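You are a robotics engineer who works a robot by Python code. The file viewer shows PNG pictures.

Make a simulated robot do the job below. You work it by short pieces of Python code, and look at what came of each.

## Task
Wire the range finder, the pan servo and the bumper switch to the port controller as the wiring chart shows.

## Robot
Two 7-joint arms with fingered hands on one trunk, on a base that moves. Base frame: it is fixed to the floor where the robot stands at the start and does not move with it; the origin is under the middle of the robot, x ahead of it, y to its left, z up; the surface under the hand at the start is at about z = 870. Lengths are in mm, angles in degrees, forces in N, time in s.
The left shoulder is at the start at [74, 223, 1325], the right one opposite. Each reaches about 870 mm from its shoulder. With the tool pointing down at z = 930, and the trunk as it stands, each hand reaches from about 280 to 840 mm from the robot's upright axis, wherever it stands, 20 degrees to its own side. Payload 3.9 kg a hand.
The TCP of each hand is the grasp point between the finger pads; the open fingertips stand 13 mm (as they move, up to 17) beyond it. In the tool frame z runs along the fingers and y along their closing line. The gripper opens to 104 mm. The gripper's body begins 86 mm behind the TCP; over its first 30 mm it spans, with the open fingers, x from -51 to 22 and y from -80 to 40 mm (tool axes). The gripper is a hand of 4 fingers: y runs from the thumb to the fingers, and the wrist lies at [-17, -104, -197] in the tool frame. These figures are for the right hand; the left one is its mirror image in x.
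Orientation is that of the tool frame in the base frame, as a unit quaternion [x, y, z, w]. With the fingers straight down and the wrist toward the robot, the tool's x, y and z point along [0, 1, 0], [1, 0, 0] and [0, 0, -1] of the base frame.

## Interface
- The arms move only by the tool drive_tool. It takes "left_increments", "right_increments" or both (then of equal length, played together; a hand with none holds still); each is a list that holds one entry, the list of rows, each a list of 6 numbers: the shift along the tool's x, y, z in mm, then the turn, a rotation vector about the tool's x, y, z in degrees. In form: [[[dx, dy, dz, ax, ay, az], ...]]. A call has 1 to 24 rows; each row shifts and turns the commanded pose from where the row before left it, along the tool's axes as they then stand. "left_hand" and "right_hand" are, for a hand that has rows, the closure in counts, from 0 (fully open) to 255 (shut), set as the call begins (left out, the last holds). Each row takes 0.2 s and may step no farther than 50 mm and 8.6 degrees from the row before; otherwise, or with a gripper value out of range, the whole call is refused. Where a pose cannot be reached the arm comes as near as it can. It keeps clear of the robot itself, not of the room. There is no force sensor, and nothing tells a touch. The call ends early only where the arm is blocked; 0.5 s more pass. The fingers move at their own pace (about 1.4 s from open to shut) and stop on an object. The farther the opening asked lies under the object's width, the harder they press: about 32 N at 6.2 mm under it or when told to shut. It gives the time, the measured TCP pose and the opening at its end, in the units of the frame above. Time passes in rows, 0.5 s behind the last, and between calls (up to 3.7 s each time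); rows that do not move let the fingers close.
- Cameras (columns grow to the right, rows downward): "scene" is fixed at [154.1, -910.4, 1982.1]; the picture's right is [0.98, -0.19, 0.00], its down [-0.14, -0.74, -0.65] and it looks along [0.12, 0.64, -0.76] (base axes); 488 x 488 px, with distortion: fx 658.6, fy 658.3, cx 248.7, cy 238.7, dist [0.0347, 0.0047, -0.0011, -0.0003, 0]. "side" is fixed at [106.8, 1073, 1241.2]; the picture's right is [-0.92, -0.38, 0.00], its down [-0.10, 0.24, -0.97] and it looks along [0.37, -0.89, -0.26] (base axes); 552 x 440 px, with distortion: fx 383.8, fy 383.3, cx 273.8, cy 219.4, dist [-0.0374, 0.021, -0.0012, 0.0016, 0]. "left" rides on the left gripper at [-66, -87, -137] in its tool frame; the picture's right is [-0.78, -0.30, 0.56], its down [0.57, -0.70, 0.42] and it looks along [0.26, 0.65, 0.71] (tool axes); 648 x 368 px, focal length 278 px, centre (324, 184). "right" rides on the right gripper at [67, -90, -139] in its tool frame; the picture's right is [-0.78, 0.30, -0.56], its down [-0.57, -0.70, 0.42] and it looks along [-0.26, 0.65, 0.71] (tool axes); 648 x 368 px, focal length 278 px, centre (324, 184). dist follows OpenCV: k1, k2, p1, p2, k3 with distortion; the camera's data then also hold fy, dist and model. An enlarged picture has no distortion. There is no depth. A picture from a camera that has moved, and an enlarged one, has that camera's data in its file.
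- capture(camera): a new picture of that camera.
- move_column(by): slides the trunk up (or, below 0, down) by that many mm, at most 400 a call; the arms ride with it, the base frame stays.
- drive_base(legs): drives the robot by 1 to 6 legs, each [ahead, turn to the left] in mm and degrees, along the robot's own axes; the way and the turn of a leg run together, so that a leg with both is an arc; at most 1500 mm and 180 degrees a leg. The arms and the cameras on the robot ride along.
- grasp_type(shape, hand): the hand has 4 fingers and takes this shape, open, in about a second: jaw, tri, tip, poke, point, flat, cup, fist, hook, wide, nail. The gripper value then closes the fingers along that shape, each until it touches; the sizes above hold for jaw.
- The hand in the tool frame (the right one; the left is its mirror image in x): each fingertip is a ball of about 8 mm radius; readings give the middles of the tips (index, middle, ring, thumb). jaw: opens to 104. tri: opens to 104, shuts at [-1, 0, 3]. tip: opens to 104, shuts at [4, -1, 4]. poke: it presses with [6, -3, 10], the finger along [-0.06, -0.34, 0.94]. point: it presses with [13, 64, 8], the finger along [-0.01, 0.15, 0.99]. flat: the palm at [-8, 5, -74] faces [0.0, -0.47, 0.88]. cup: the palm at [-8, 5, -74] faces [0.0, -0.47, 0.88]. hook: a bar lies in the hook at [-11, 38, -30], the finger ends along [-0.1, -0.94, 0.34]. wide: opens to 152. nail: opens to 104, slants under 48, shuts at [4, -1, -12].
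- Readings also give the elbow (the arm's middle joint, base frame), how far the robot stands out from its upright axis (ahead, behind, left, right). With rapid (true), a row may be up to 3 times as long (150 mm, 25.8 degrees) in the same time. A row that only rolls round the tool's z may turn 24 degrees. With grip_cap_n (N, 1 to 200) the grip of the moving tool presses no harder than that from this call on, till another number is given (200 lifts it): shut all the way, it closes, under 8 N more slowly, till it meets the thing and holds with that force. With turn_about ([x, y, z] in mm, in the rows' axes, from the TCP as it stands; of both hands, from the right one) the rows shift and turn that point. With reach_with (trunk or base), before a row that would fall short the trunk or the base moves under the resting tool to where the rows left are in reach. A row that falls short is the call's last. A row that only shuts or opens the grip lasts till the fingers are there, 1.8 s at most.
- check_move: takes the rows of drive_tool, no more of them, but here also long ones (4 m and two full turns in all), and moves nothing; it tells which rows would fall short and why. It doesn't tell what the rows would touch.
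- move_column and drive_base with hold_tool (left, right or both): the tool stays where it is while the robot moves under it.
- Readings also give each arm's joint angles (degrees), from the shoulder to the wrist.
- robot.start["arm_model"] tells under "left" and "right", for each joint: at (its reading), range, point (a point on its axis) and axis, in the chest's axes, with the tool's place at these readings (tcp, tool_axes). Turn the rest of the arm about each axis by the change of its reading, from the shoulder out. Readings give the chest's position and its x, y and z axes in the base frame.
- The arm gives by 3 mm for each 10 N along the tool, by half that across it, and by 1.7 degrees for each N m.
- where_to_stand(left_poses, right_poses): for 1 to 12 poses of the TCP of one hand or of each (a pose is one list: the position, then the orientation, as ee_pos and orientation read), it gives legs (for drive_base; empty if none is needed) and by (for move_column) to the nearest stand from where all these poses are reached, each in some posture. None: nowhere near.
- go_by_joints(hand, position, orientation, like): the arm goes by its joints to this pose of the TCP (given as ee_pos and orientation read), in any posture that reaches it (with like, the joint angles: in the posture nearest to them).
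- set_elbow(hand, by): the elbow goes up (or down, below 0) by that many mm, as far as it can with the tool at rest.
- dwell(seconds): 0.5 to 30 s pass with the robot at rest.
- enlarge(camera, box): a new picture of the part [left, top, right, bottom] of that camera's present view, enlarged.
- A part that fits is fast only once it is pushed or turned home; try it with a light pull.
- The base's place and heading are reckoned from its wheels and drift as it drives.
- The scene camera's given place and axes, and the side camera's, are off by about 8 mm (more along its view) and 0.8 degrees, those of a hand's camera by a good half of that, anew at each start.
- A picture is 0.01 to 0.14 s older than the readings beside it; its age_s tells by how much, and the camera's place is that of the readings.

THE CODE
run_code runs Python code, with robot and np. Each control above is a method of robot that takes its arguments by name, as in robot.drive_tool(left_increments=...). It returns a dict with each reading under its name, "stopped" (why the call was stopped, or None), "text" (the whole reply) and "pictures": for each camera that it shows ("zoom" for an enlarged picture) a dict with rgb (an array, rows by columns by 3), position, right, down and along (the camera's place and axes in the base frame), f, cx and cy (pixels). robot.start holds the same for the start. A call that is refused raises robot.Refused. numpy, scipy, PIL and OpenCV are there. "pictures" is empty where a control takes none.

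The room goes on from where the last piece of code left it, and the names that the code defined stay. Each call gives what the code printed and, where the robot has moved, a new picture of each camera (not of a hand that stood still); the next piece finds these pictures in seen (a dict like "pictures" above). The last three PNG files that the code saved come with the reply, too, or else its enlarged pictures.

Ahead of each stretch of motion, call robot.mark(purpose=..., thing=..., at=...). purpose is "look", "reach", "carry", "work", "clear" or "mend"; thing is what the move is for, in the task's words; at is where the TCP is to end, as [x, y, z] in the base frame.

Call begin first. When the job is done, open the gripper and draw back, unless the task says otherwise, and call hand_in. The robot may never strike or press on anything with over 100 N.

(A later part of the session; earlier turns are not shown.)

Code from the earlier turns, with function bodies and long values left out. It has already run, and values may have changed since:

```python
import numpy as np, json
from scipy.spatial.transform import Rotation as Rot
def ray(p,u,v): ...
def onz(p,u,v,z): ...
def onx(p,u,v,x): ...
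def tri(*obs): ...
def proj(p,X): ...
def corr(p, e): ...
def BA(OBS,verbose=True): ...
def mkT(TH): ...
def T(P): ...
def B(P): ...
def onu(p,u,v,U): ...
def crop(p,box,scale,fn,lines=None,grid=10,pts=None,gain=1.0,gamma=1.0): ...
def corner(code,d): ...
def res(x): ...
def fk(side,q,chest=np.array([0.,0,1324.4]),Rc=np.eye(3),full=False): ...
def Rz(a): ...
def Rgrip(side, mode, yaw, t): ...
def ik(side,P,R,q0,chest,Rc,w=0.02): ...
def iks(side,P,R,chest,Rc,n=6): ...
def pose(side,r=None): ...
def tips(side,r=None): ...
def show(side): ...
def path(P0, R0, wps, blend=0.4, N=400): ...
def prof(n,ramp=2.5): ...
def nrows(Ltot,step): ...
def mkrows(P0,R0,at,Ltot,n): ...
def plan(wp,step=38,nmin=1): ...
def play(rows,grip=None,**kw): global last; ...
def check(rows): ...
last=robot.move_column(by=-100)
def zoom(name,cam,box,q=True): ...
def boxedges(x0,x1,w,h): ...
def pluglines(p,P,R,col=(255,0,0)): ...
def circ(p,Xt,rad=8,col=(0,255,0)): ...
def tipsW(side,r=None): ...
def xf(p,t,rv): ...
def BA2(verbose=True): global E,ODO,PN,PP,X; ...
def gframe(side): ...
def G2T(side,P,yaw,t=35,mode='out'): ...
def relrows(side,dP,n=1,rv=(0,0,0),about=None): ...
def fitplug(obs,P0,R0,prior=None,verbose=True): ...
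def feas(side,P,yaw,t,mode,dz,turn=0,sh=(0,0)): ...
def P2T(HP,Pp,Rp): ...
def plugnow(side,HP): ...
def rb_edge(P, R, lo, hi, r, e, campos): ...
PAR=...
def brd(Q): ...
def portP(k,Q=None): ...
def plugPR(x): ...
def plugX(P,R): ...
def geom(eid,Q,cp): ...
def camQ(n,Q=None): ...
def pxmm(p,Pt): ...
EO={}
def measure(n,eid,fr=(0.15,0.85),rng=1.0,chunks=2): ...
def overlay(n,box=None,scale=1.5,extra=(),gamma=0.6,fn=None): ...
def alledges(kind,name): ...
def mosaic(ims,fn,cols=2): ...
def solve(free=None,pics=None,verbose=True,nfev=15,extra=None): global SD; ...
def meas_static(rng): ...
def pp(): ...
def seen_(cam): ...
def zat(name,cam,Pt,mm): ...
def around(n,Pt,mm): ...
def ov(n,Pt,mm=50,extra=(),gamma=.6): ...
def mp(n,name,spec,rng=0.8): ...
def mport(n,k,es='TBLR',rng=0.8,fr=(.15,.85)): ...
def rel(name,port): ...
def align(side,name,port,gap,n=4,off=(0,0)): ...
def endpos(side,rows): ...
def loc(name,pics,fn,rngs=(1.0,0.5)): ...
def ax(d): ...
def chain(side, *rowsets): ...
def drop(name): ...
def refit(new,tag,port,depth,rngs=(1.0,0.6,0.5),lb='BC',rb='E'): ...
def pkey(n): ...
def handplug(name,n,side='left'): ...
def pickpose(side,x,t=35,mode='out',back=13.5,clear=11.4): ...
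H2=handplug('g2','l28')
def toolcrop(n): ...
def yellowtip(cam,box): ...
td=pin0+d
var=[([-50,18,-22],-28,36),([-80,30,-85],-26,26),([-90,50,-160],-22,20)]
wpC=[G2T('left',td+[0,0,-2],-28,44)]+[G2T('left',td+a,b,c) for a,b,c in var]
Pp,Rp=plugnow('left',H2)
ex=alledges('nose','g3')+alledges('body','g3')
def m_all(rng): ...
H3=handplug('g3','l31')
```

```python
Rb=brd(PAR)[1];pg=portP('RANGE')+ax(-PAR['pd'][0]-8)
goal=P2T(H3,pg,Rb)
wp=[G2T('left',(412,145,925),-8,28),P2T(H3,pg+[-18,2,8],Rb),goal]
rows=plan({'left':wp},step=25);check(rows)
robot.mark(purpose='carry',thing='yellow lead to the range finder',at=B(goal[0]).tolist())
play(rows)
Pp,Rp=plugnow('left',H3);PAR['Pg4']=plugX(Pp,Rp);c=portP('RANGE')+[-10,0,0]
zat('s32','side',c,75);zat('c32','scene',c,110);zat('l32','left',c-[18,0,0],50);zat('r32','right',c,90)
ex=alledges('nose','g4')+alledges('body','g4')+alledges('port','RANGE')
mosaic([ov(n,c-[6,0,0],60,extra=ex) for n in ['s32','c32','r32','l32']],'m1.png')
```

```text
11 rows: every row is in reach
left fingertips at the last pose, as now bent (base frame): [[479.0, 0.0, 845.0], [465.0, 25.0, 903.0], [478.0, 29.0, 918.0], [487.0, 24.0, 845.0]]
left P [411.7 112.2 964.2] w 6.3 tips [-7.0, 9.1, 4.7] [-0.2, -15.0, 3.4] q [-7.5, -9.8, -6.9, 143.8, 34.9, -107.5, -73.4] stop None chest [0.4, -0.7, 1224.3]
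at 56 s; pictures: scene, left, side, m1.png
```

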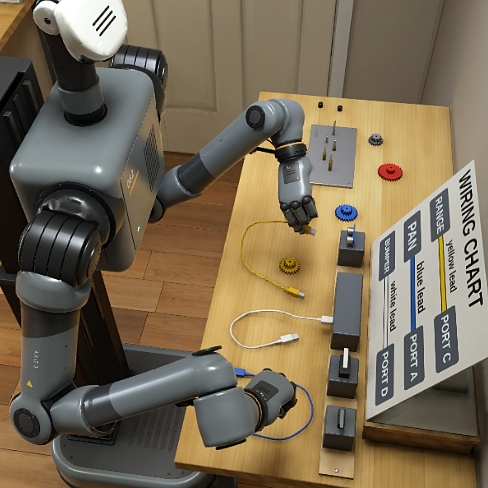

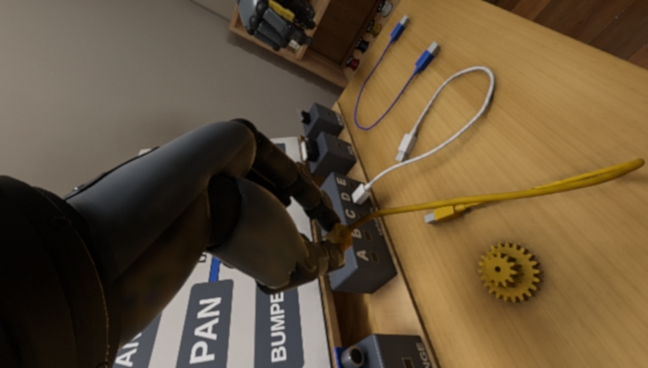

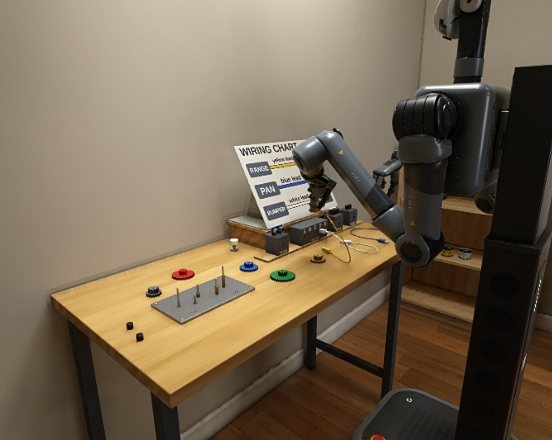

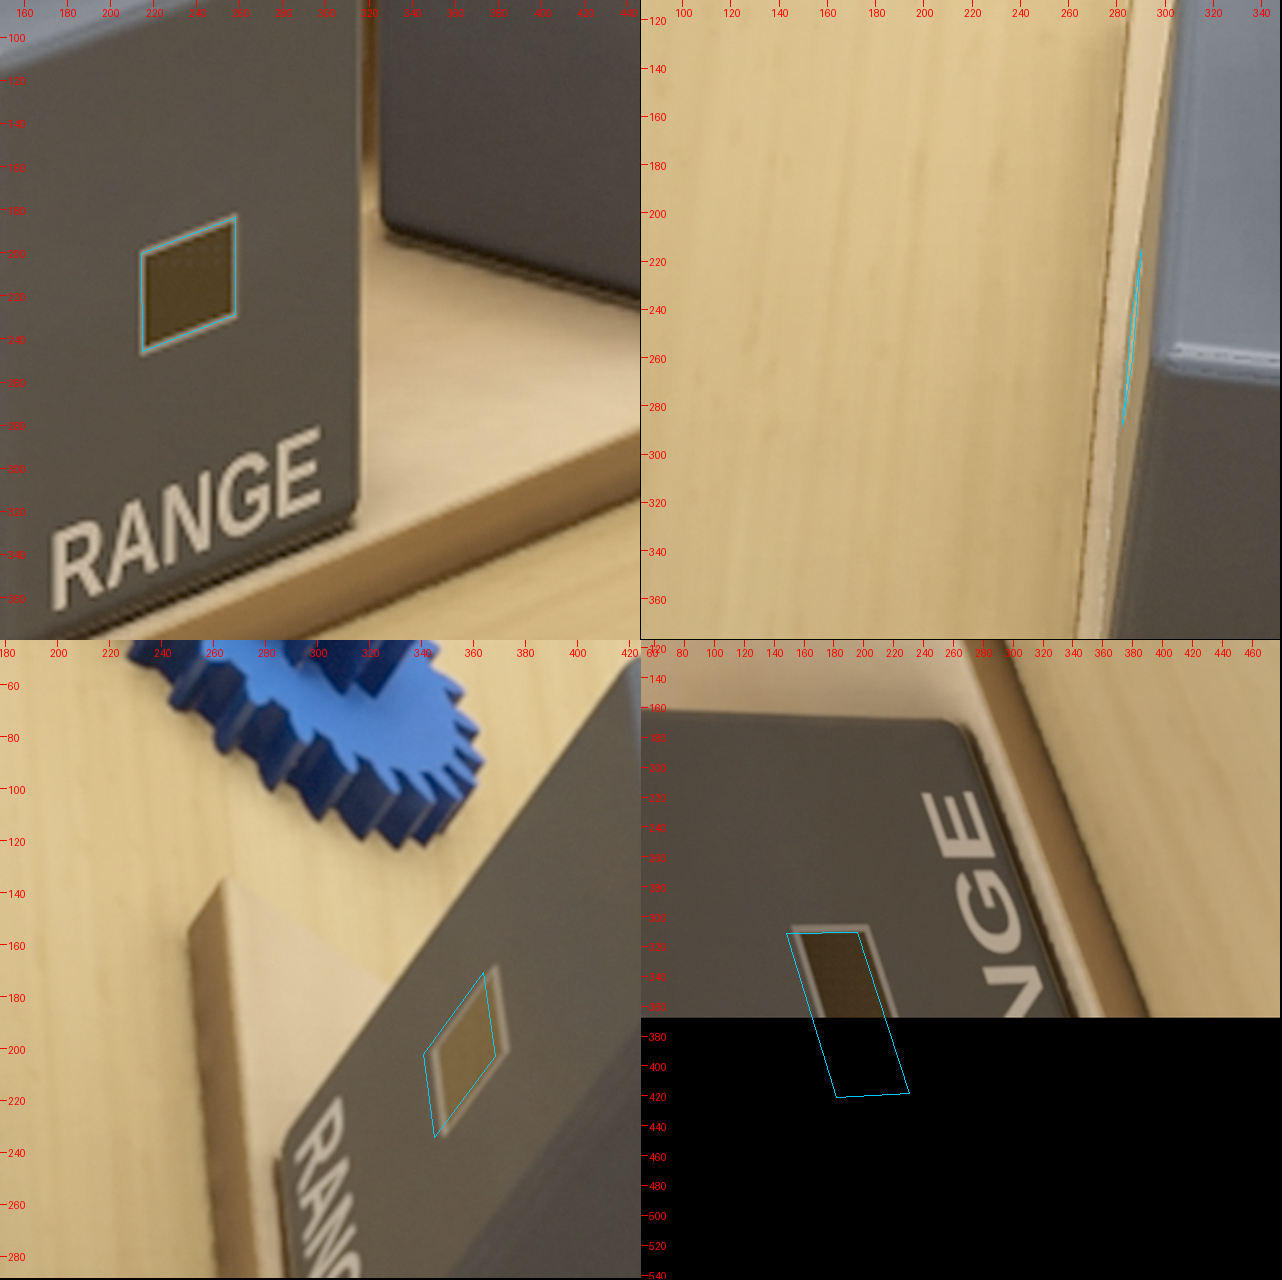

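```python
print(last['text'])
P,R=pose('left');print(Rot.from_matrix(R@H3[1]).as_euler('ZYX',degrees=True))
for wp in ([P2T(H3,pg+[-12,-12,45],Rb@Rot.from_euler('y',8,degrees=True).as_matrix()),P2T(H3,pg+[-10,0,6],Rb),goal],[P2T(H3,pg+[-14,0,6],Rb),goal]):
    check(plan({'left':wp},step=18))
```

```text
t: 55.7
left_ee_pos: [425.6, -30.2, 964.2]
left_orientation: [0.968, -0.135, 0.186, 0.101]
left_width: 6.3
left_shape: tip
left_fingertips: [[-7.0, 9.1, 4.7], [11.1, -1.8, -56.9], [29.9, -4.4, -64.1], [-0.2, -15.0, 3.4]]
left_joint angles: [-7.5, -9.8, -6.9, 143.8, 34.9, -107.5, -73.4]
left_elbow: [112.8, 141.6, 937.2]
left hand out of reach, approached as far as the arm can: row 4 (row 4: the arm would meet the robot's body; short by 7.0 mm and 1.0 degrees)
right_ee_pos: [267.7, -408.6, 937.8]
right_orientation: [0.384, 0.922, 0.027, 0.043]
right_width: 35.4
right_shape: tip
right_fingertips: [[9.1, 24.2, 4.5], [-11.2, -2.7, -45.5], [-30.0, -6.9, -52.7], [-0.7, -25.9, 3.5]]
right_joint angles: [-13.1, 25.4, 20.4, 136.4, 70.8, -98.9, -47.9]
right_elbow: [-95.6, -346.8, 967.9]
left joints allow a turn about the tool's z of: [180.0, 0.0]
trunk travel left (down, up): [-677.0, 263.0]
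robot x, y, heading: [0.9, -0.7, -19.2]
stands out: [440.0, 242.0, 292.0, 459.0]
chest position: [0.4, -0.7, 1224.3]
chest axes: [[0.9438, -0.3306, -0.0003], [0.3306, 0.9438, 0.0003], [0.0002, -0.0004, 1.0]]
[-12.2   9.7   1. ]
11 rows: every row is in reach
left fingertips at the last pose, as now bent (base frame): [[481.0, -1.0, 846.0], [466.0, 24.0, 904.0], [479.0, 27.0, 920.0], [489.0, 22.0, 846.0]]
11 rows: every row is in reach
left fingertips at the last pose, as now bent (base frame): [[480.0, -1.0, 846.0], [466.0, 24.0, 904.0], [478.0, 27.0, 920.0], [489.0, 23.0, 846.0]]
at 56 s; pictures: scene, side
```

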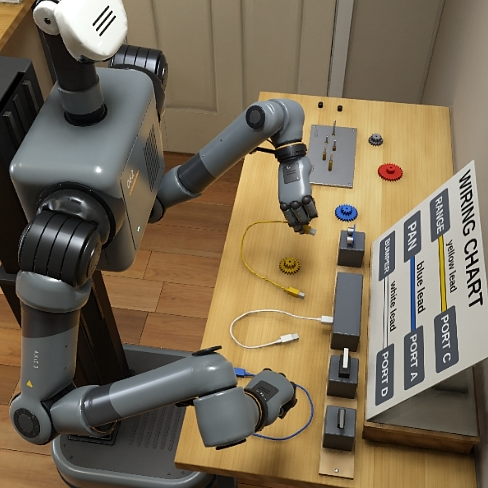

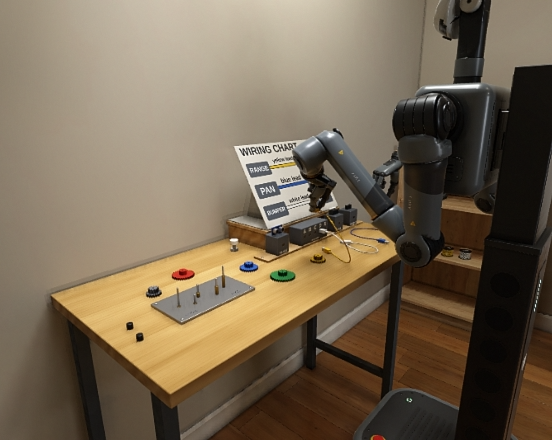

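```python
pg=portP('RANGE')+ax(-PAR['pd'][0]-10);goal=P2T(H3,pg,Rb)
wp=[P2T(H3,pg+[-10,-14,50],Rb@Rot.from_euler('y',8,degrees=True).as_matrix()),P2T(H3,pg+[-8,0,6],Rb),goal]
rows=plan({'left':wp},step=20)
robot.mark(purpose='carry',thing='yellow lead to the range finder',at=B(goal[0]).tolist())
play(rows);print(goal[0],[l for l in last['text'].split('\n') if 'reach' in l])
Pp,Rp=plugnow('left',H3);PAR['Pg4']=plugX(Pp,Rp);c=portP('RANGE')+[-10,0,0]
zat('s32','side',c,75);zat('c32','scene',c,110);zat('l32','left',c-[18,0,0],50);zat('r32','right',c,90)
ex=alledges('nose','g4')+alledges('body','g4')+alledges('port','RANGE')
mosaic([ov(n,c-[6,0,0],60,extra=ex) for n in ['s32','c32','r32','l32']],'m1.png')
```

```text
left P [453.6 168.6 851.1] w 6.5 tips [-7.0, 9.1, 4.7] [0.9, -13.8, 1.6] q [-20.6, 15.2, -7.9, 131.5, 47.2, -62.2, -78.2] stop None chest [0.2, -0.6, 1224.6]
[452.8 167.8 850.8] []
at 58 s; pictures: scene, left, side, m1.png
```

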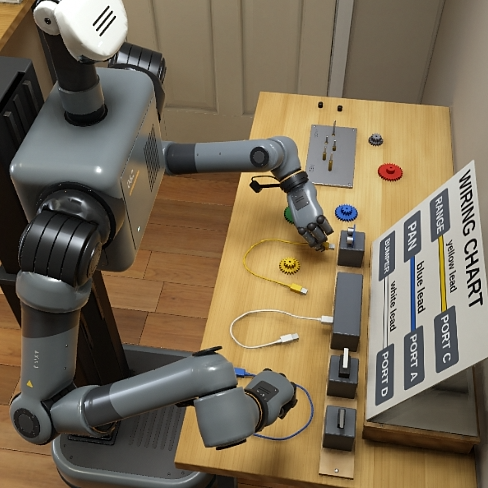

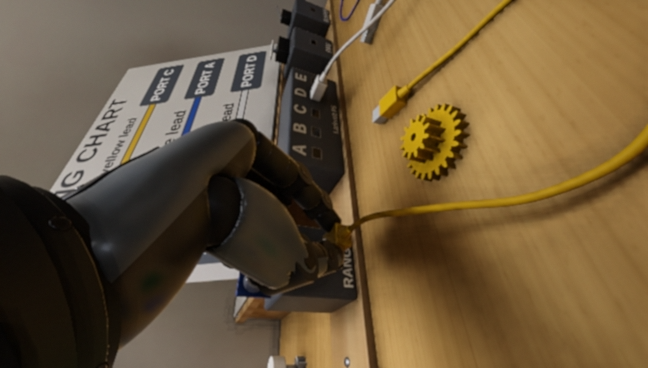

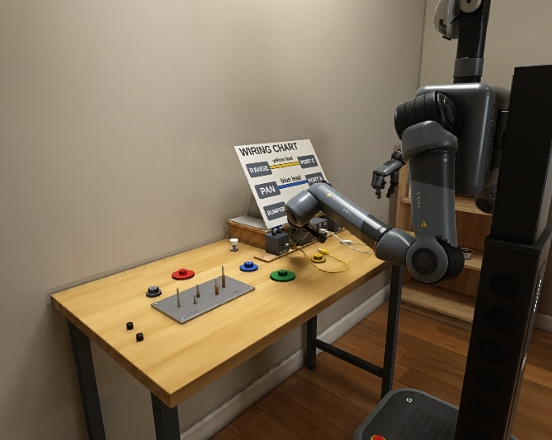

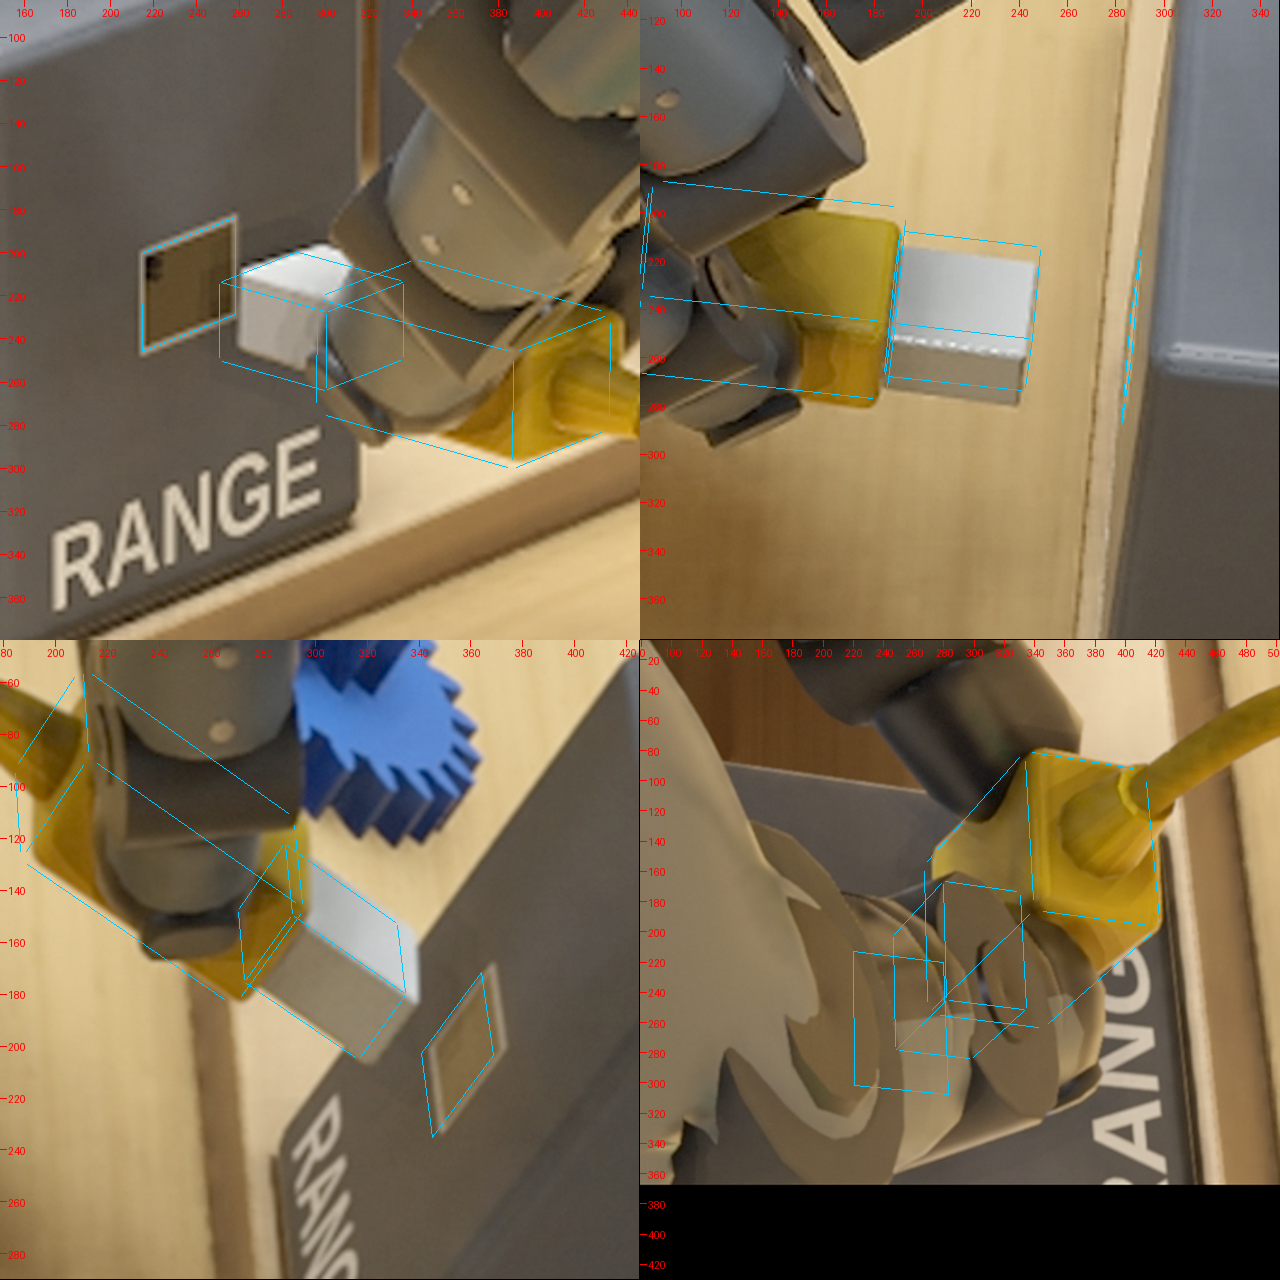

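```python
PAR['Pg4']=PAR['Pg4']+[-0.3,-2.0,0.3,-1,0,0]
PAR[('N',pkey('r32'))]=np.zeros(6);mport('r32','RANGE',rng=2.0);solve([('N',pkey('r32'))],pics={'r32'},verbose=False)
zoom('l32b','left',[280,70,350,170]);PAR[('N',pkey('l32b'))]=np.zeros(6)
for k in 'ABC': mport('l32b',k,rng=1.5)
def m_all(rng):
    mp('s32','g4','nFL nFT nLT:.55,.95 nLB:.55,.95 bLB:.05,.3',rng);mport('s32','RANGE','TBL',rng)
    mp('c32','g4','nFT nFR nLT nRT nRB bRB:.72,.95 bLT:.72,.95',rng)
    mp('r32','g4','nFT nFR nRB nRT bRB:.05,.3',rng);mport('r32','RANGE',rng=rng)
    mp('l32','g4','bKR:.1,.5 bKB:.6,.95 bLB:.05,.4 bRT:.75,.98',rng)
loc('g4',{'s32','c32','r32','l32'},m_all,(1.3,0.8,0.5));rel('g4','RANGE')
mosaic([ov(n,c-[6,0,0],60) for n in ['s32','c32','r32','l32']],'m1.png')
```

```text
med res 0.4 n 79 outliers [(('l32', ('body', 'g4', 'LB')), [0.3, 4.2]), (('s32', ('nose', 'g4', 'FL')), [3.9, 4.4])]
sd [0.07, 0.06, 0.04, 0.25, 0.15, 0.69]
tip-port [-9.31, -1.65, 0.64] ypr [-2.44, -0.07, 2.5]
at 58 s; pictures: m1.png
```

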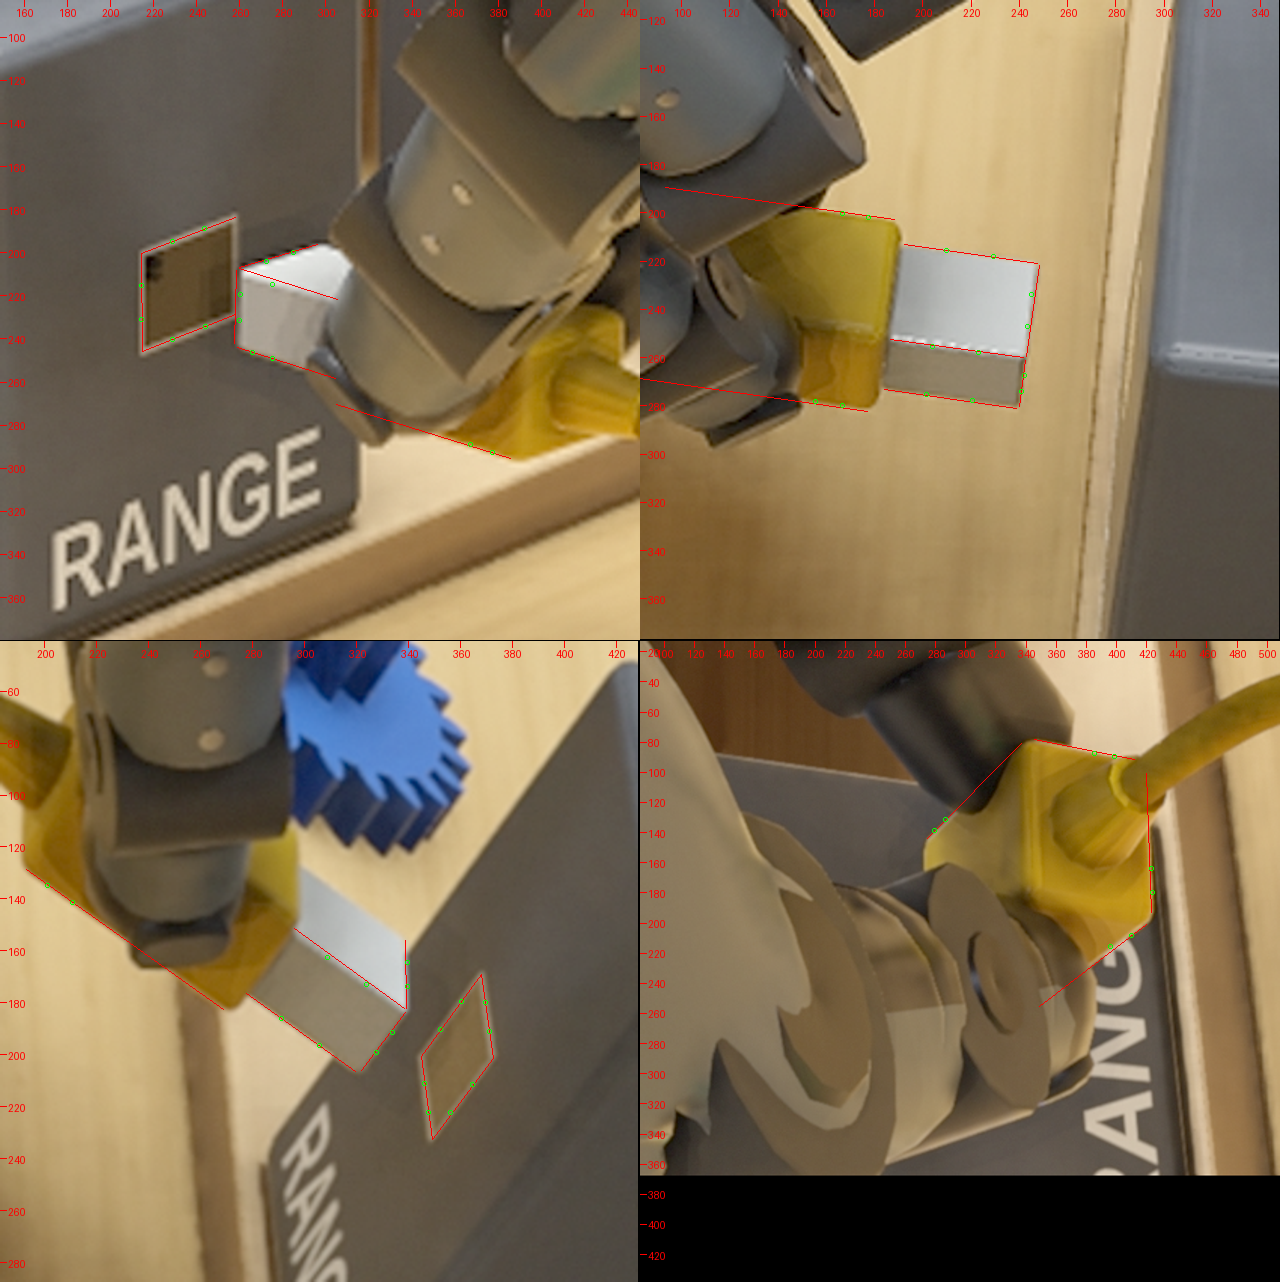

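```python
rows,pred=align('left','g4','RANGE',2.0,n=3,off=(0.2,0))
robot.mark(purpose='carry',thing='yellow lead to the range finder',at=endpos('left',rows))
play({'left':rows})
PAR['Pg5']=pred.copy();c=portP('RANGE')+[-6,0,0]
zat('s33','side',c,70);zat('c33','scene',c,105);zat('l33','left',c-[18,0,0],50);zat('r33','right',c,80)
PAR[('N',pkey('r33'))]=PAR[('N',pkey('r32'))].copy();mport('r33','RANGE','TR',rng=1.5)
zoom('l33b','left',[280,70,350,170]);PAR[('N',pkey('l33b'))]=np.zeros(6)
for k in 'ABC': mport('l33b',k,rng=1.5)
def m_all(rng):
    mp('s33','g5','nFL nFT nLT:.55,.95 nLB:.55,.95 bLB:.05,.3',rng);mport('s33','RANGE','TL',rng)
    mp('c33','g5','nFT nFR nLT nRT nRB bRB:.72,.95 bLT:.72,.95',rng)
    mp('r33','g5','nFT nFR nRB nRT bRB:.05,.3',rng);mport('r33','RANGE','TR',rng=rng)
    mp('l33','g5','bKR:.1,.5 bKB:.6,.95 bLB:.05,.4 bRT:.75,.98',rng)
loc('g5',{'s33','c33','r33','l33'},m_all,(1.0,0.7,0.5));rel('g5','RANGE')
mosaic([ov(n,c-[6,0,0],50) for n in ['s33','c33','r33','l33']],'m1.png')
```

```text
left P [461.1 168.9 851.6] w 6.5 tips [-7.0, 9.1, 4.7] [0.9, -13.8, 1.6] q [-20.3, 14.0, -6.8, 130.2, 48.5, -60.9, -77.3] stop None chest [0.3, -0.3, 1224.5]
med res 0.29 n 73 outliers [(('c33', ('nose', 'g5', 'FT')), [-2.3, -3.3]), (('l33', ('body', 'g5', 'LB')), [-0.4, 4.0])]
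sd [0.05, 0.05, 0.04, 0.24, 0.14, 0.64]
tip-port [-2.53, 0.4, -0.04] ypr [-0.21, 0.15, 0.62]
at 59 s; pictures: scene, left, side, m1.png
```

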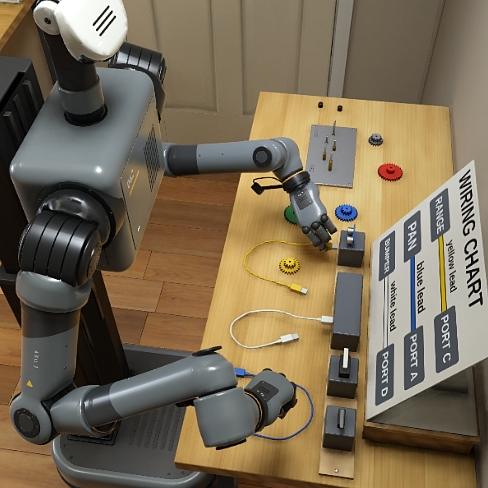

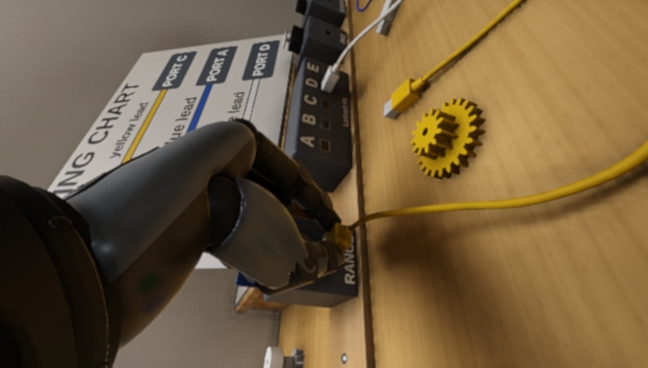

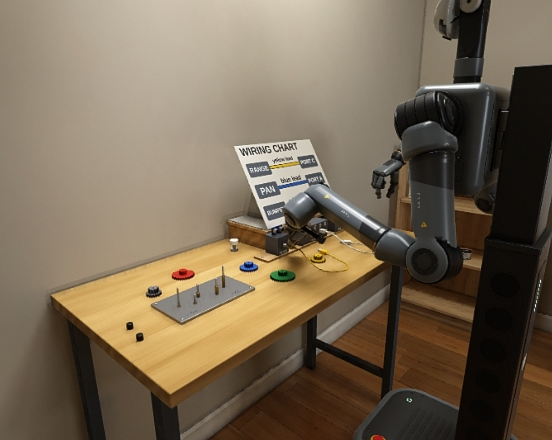

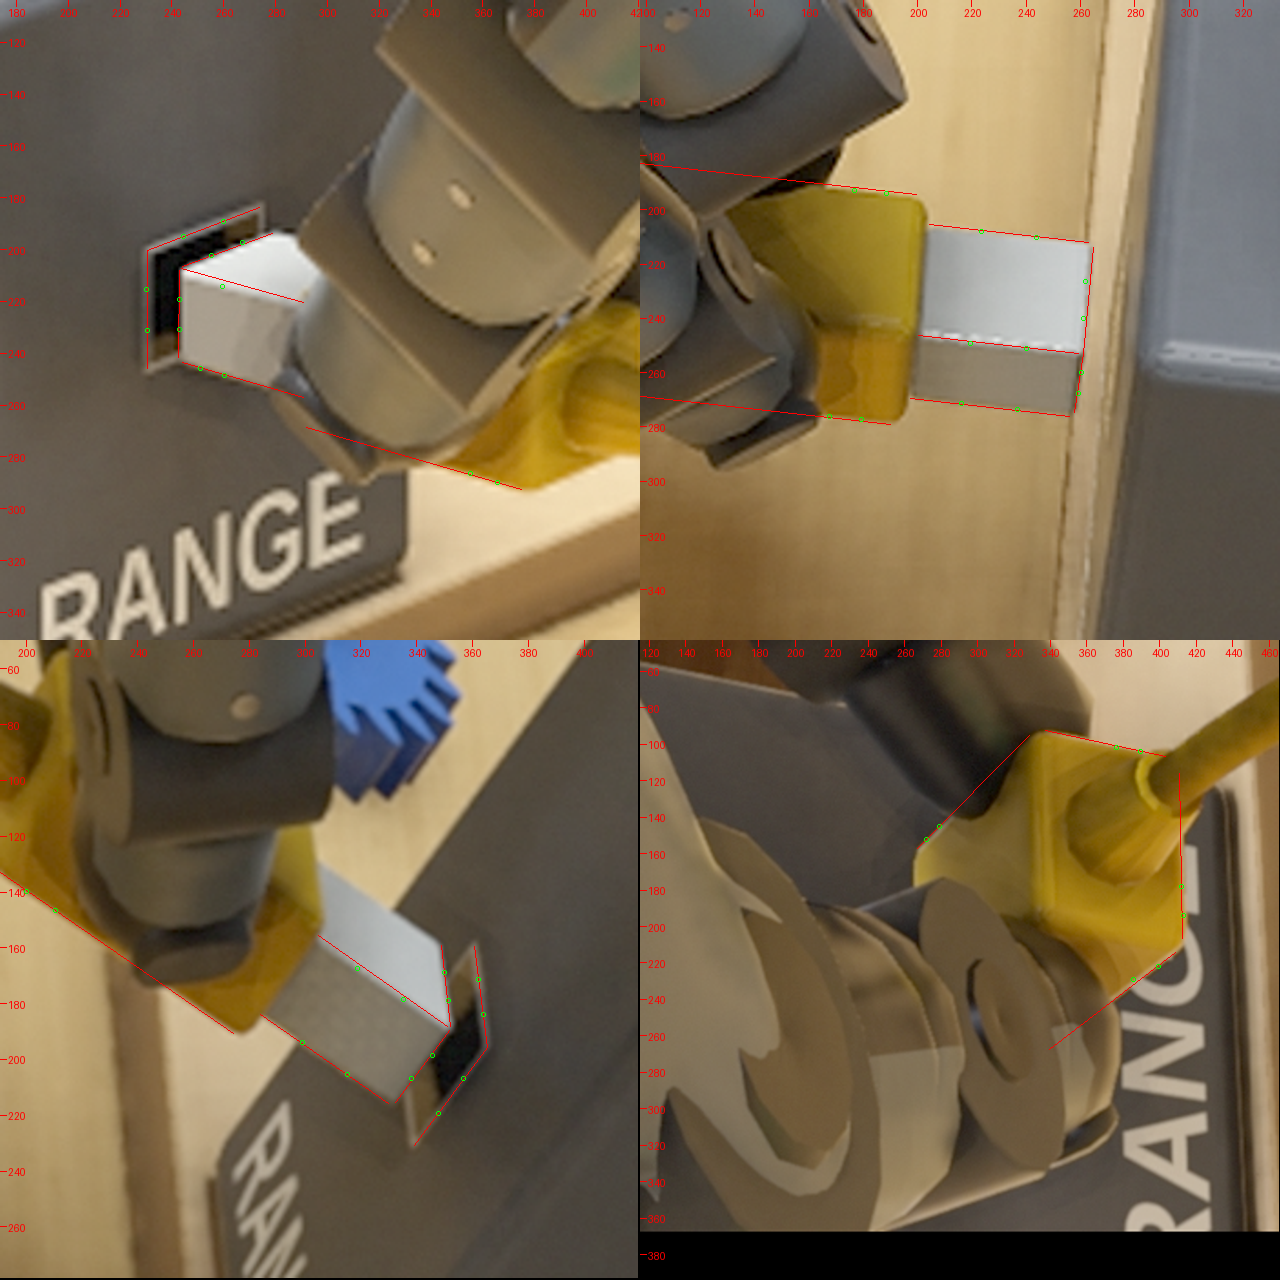

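```python
def insert(side,d,thing,over=3.0,dz=-1.6):
    # d: tip minus port, in the board frame
    Rb=brd(PAR)[1];P0=pose(side)[0];g=-d[0]
    rows=chain(side,[],(Rb@[g-0.8,-d[1],-d[2]],1),(Rb@[3.3,0,0],2),(Rb@[5.0,0,dz*0.7],2))
    robot.mark(purpose='work',thing=thing,at=B(P0+ax(g+12.6)).tolist())
    play({side:rows});lag=g+7.5-(Rb.T@(pose(side)[0]-P0))[0];print('lag',lag)
    if lag>3.2: return False
    play({side:chain(side,[],(Rb@[5.1+over,0,dz*0.3],4))});mv=Rb.T@(pose(side)[0]-P0);print('depth by hand',mv[0]-g,mv)
    return True
d,a=rel('g5','RANGE');insert('left',d,'yellow lead into the range finder')
def seat(new,tag,port,cams=('side','scene','right','left')):
    PAR['P'+new]=plugX(portP(port)+ax(-0.3),brd(PAR)[1]);c=portP(port)+[-8,0,0];ns=[]
    for cam in cams:
        n={'side':'s','scene':'c','right':'r','left':'l'}[cam]+tag;ns.append(n);zat(n,cam,c,{'side':70,'scene':105}.get(cam,60))
    mosaic([ov(n,c,50,extra=alledges('body',new)) for n in ns],'m1.png')
seat('g6','34','RANGE')
```

```text
tip-port [-2.53, 0.4, -0.04] ypr [-0.21, 0.15, 0.62]
left P [468.9 168.1 849. ] w 6.5 tips [-7.0, 9.1, 4.7] [0.9, -13.8, 1.6] q [-18.4, 14.2, -6.8, 128.6, 48.7, -60.9, -76.9] stop None chest [-0.0, -0.8, 1223.7]
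lag 2.2352085820553143
left P [475.2 168.8 850.9] w 6.6 tips [-7.0, 9.1, 4.7] [0.6, -15.0, 1.9] q [-17.1, 14.3, -6.7, 127.7, 48.7, -61.2, -76.4] stop None chest [-2.8, 1.6, 1224.6]
depth by hand 11.57323239438512 [14.1  0.1 -0.7]
at 62 s; pictures: scene, left, side, m1.png
```

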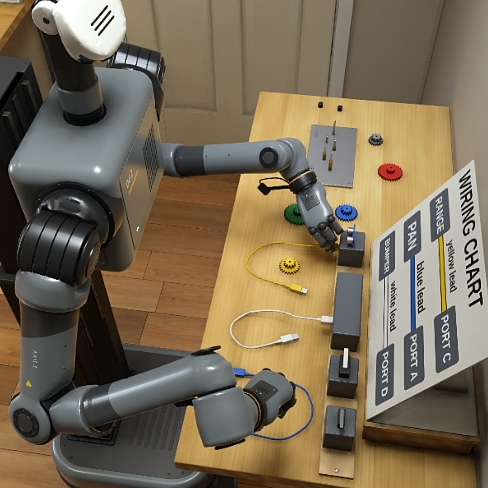

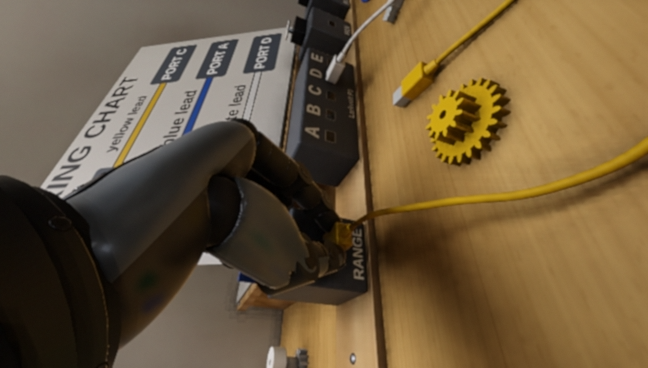

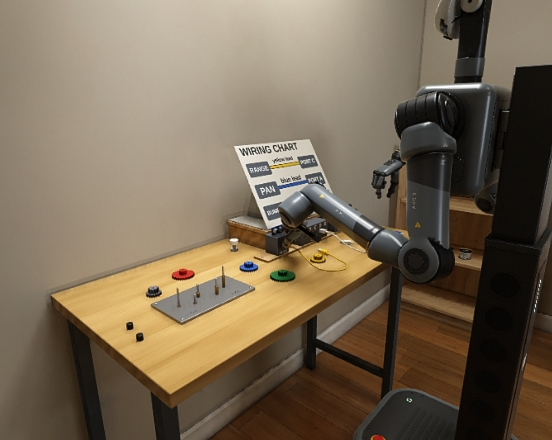

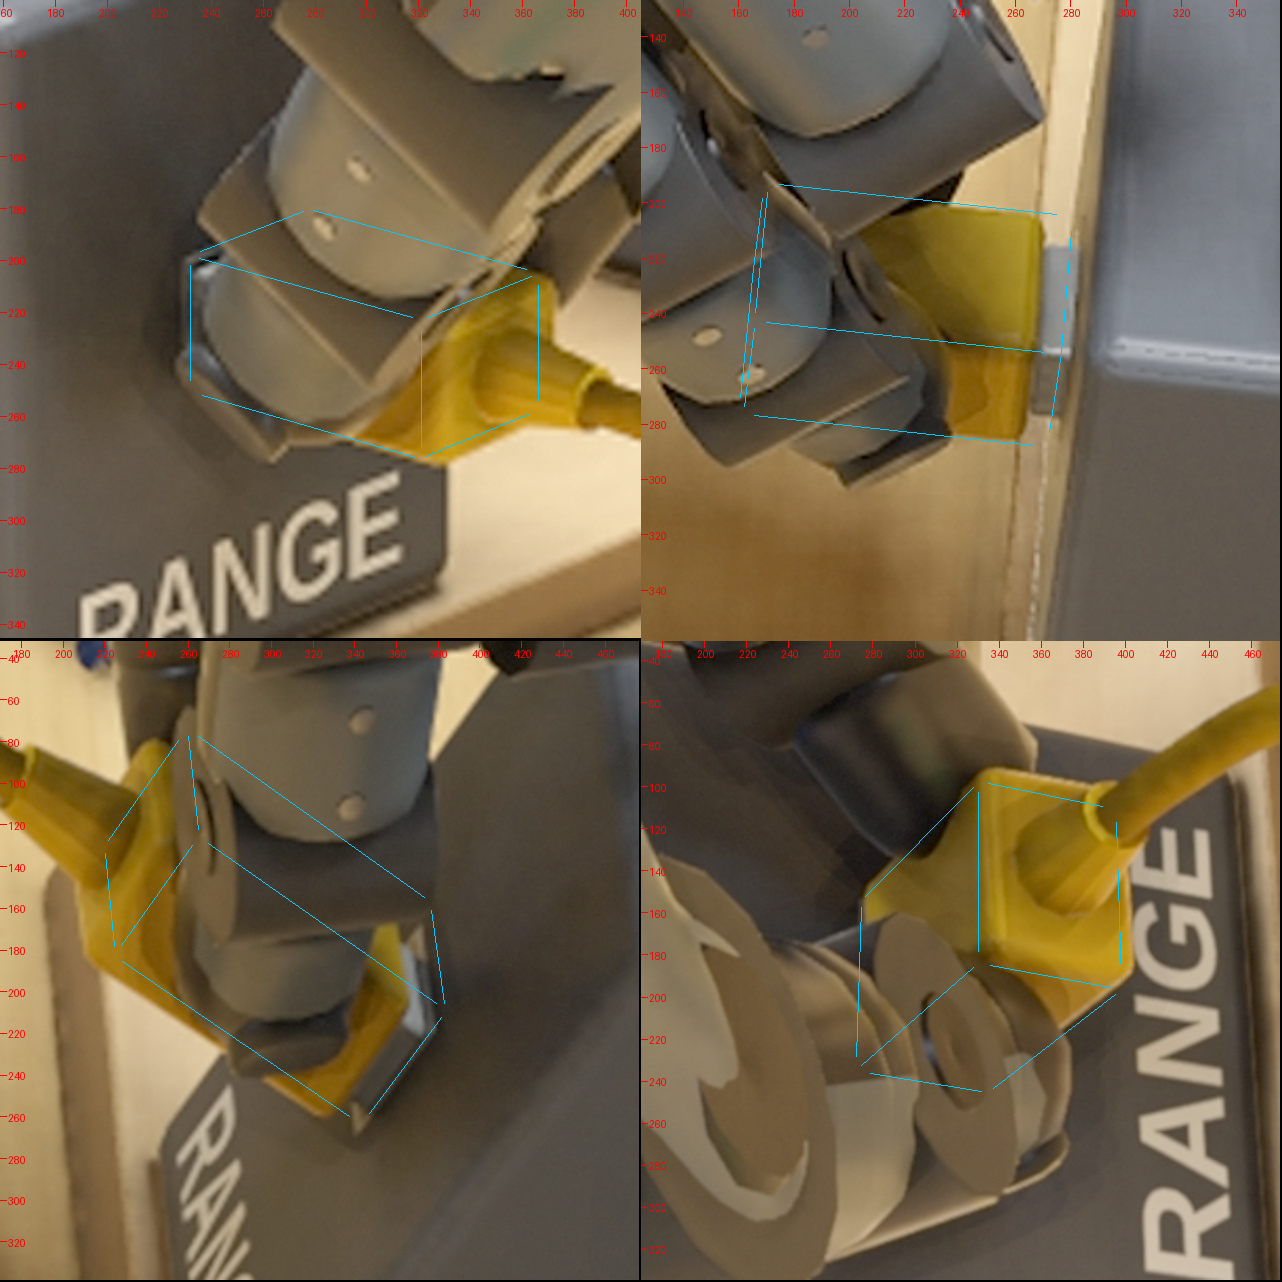

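```python
rows=relrows('left',ax(2.0)+[0,0,-1.4],2)
robot.mark(purpose='work',thing='yellow lead into the range finder',at=endpos('left',rows))
play({'left':rows});seat('g6','35','RANGE')
```

```text
left P [477.  168.6 850.8] w 6.6 tips [-7.0, 9.1, 4.7] [0.6, -15.0, 1.9] q [-16.8, 14.3, -6.8, 127.4, 48.6, -61.0, -76.4] stop None chest [-2.9, 1.8, 1224.6]
at 62 s; pictures: scene, side, m1.png
```

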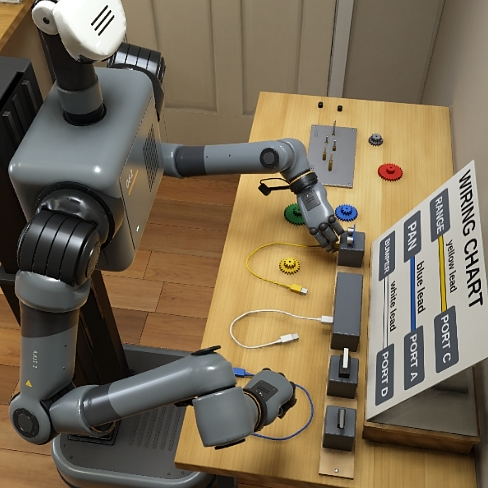

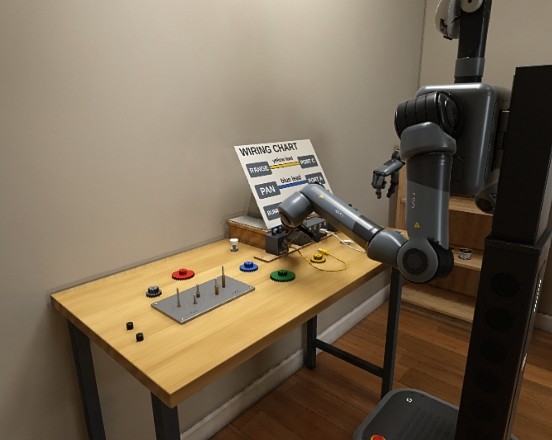

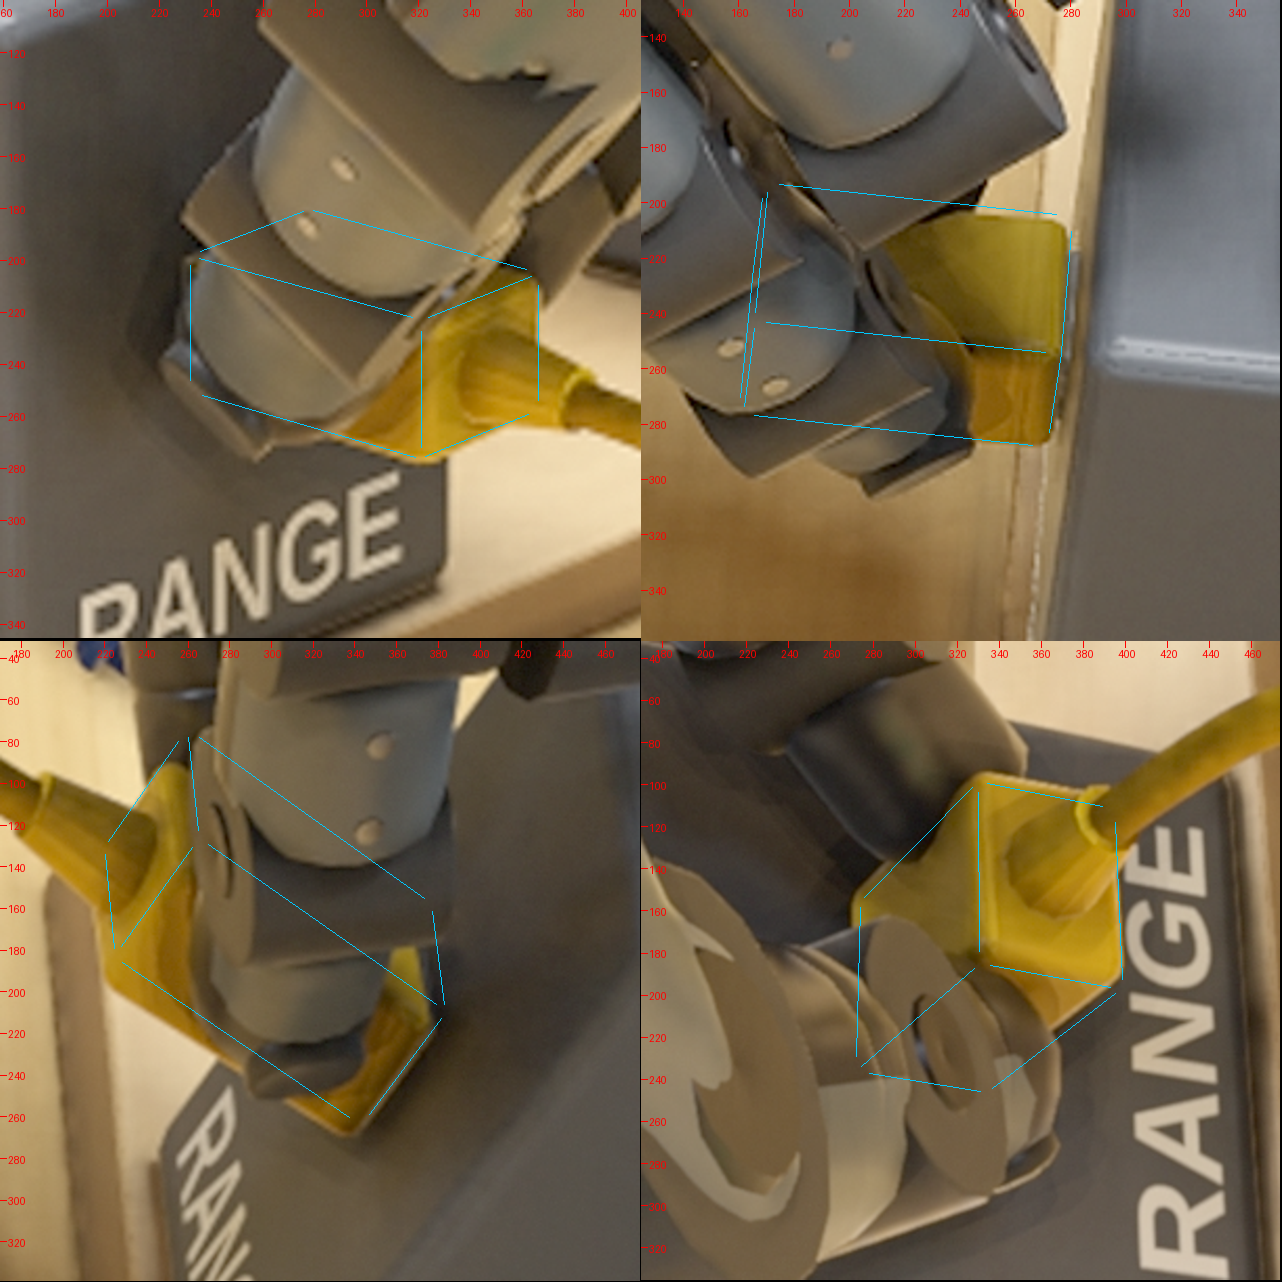

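```python
PAR['PwD']=plugX(portP('D')+ax(-0.3),brd(PAR)[1]);PAR[('N',pkey('r24'))]=np.zeros(6)
for k in 'CE': mport('r24',k,rng=1.5)
def m_all(rng):
    mp('c24','wD','bLT bRB bKT:.02,.2 bKR:.5,.95 bFT',rng);mp('r24','wD','bLT bRB bFT bFR bKB:.05,.4',rng)
loc('wD',{'c24','r24'},m_all,(1.0,0.6,0.5));rel('wD','D')
def frontgap(n,port):
    drop('tmp');PAR['Ptmp']=plugX(portP(port)+ax(-0.4),brd(PAR)[1]);out=[]
    for e,fr in (('FT',(.15,.85)),('FR',(.15,.85))):
        measure(n,('body','tmp',e),fr=fr,rng=0.7,chunks=3)
        if (n,('body','tmp',e)) in EO:
            p=camQ(n);A,Bq,_=geom(('body','tmp',e),PAR,T(p['position']));a,b=proj(p,B(np.array([A,Bq])));t=(b-a)/np.linalg.norm(b-a);nn=np.array([-t[1],t[0]])
            s=(proj(p,B(A+ax(1)))[0]-a)@nn;out.append(np.round(0.4-(EO[(n,('body','tmp',e))][0]-a)@nn/s,2).tolist())
    drop('tmp');print(n,port,'gap',out)
frontgap('c24','D');frontgap('c35','RANGE')
mosaic([ov('c24',portP('D')+[-4,0,0],26),ov('c35',portP('RANGE')+[-4,0,0],26)],'m1.png')
```

```text
med res 0.18 n 36 outliers []
sd [0.09, 0.16, 0.14, 0.71, 0.7, 1.25]
tip-port [13.05, -0.11, 0.13] ypr [0.17, -0.71, 3.42]
c24 D gap [[-0.14, -0.14, -0.08], [0.7, 0.81, 0.14]]
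c35 RANGE gap [[0.35, 0.51, 0.51], [0.34, 0.4, 0.4]]
at 62 s; pictures: m1.png
```

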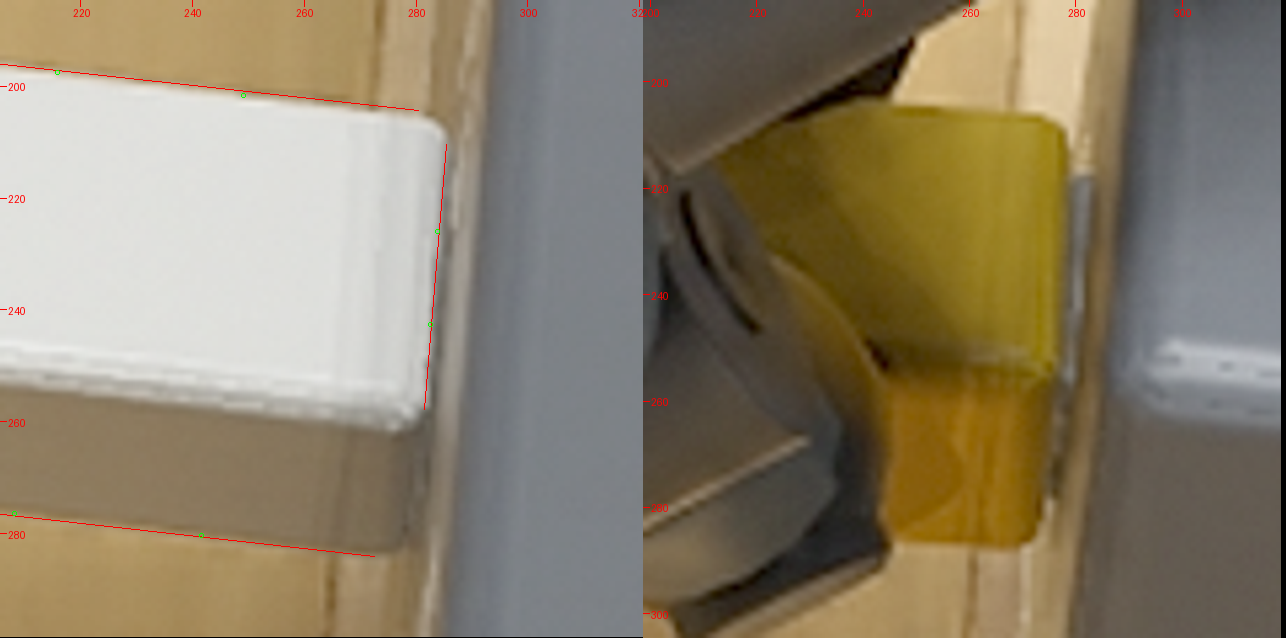

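```python
robot.mark(purpose='work',thing='yellow lead into the range finder',at=B(pose('left')[0]+ax(0.6)).tolist())
play({'left':relrows('left',ax(1.8),1)});zat('c36','scene',portP('RANGE')+[-8,0,0],105);frontgap('c36','RANGE')
robot.mark(purpose='work',thing='yellow lead in the range finder, light pull',at=B(pose('left')[0]).tolist())
play({'left':relrows('left',ax(-7.0)+[0,0,1.8],3)});zat('c37','scene',portP('RANGE')+[-8,0,0],105);frontgap('c37','RANGE')
mosaic([ov(n,portP('RANGE')+[-4,0,0],26) for n in ['c36','c37']],'m1.png')
```

```text
left P [479.  168.2 849.7] w 6.6 tips [-7.0, 9.1, 4.7] [0.6, -15.0, 1.9] q [-16.6, 14.3, -6.8, 127.2, 48.7, -61.0, -76.4] stop None chest [-1.3, -0.0, 1224.3]
c36 RANGE gap [[0.08, 0.08, 0.08], [0.13, 0.24]]
left P [474.7 168.7 850.5] w 6.4 tips [-7.0, 9.1, 4.7] [1.7, -13.9, 2.2] q [-17.7, 14.4, -6.9, 128.0, 48.6, -60.5, -76.6] stop None chest [1.2, -0.9, 1224.0]
c37 RANGE gap [[0.03, 0.03, 0.03], [0.02, 0.18, 0.24]]
at 64 s; pictures: scene, side, m1.png
```

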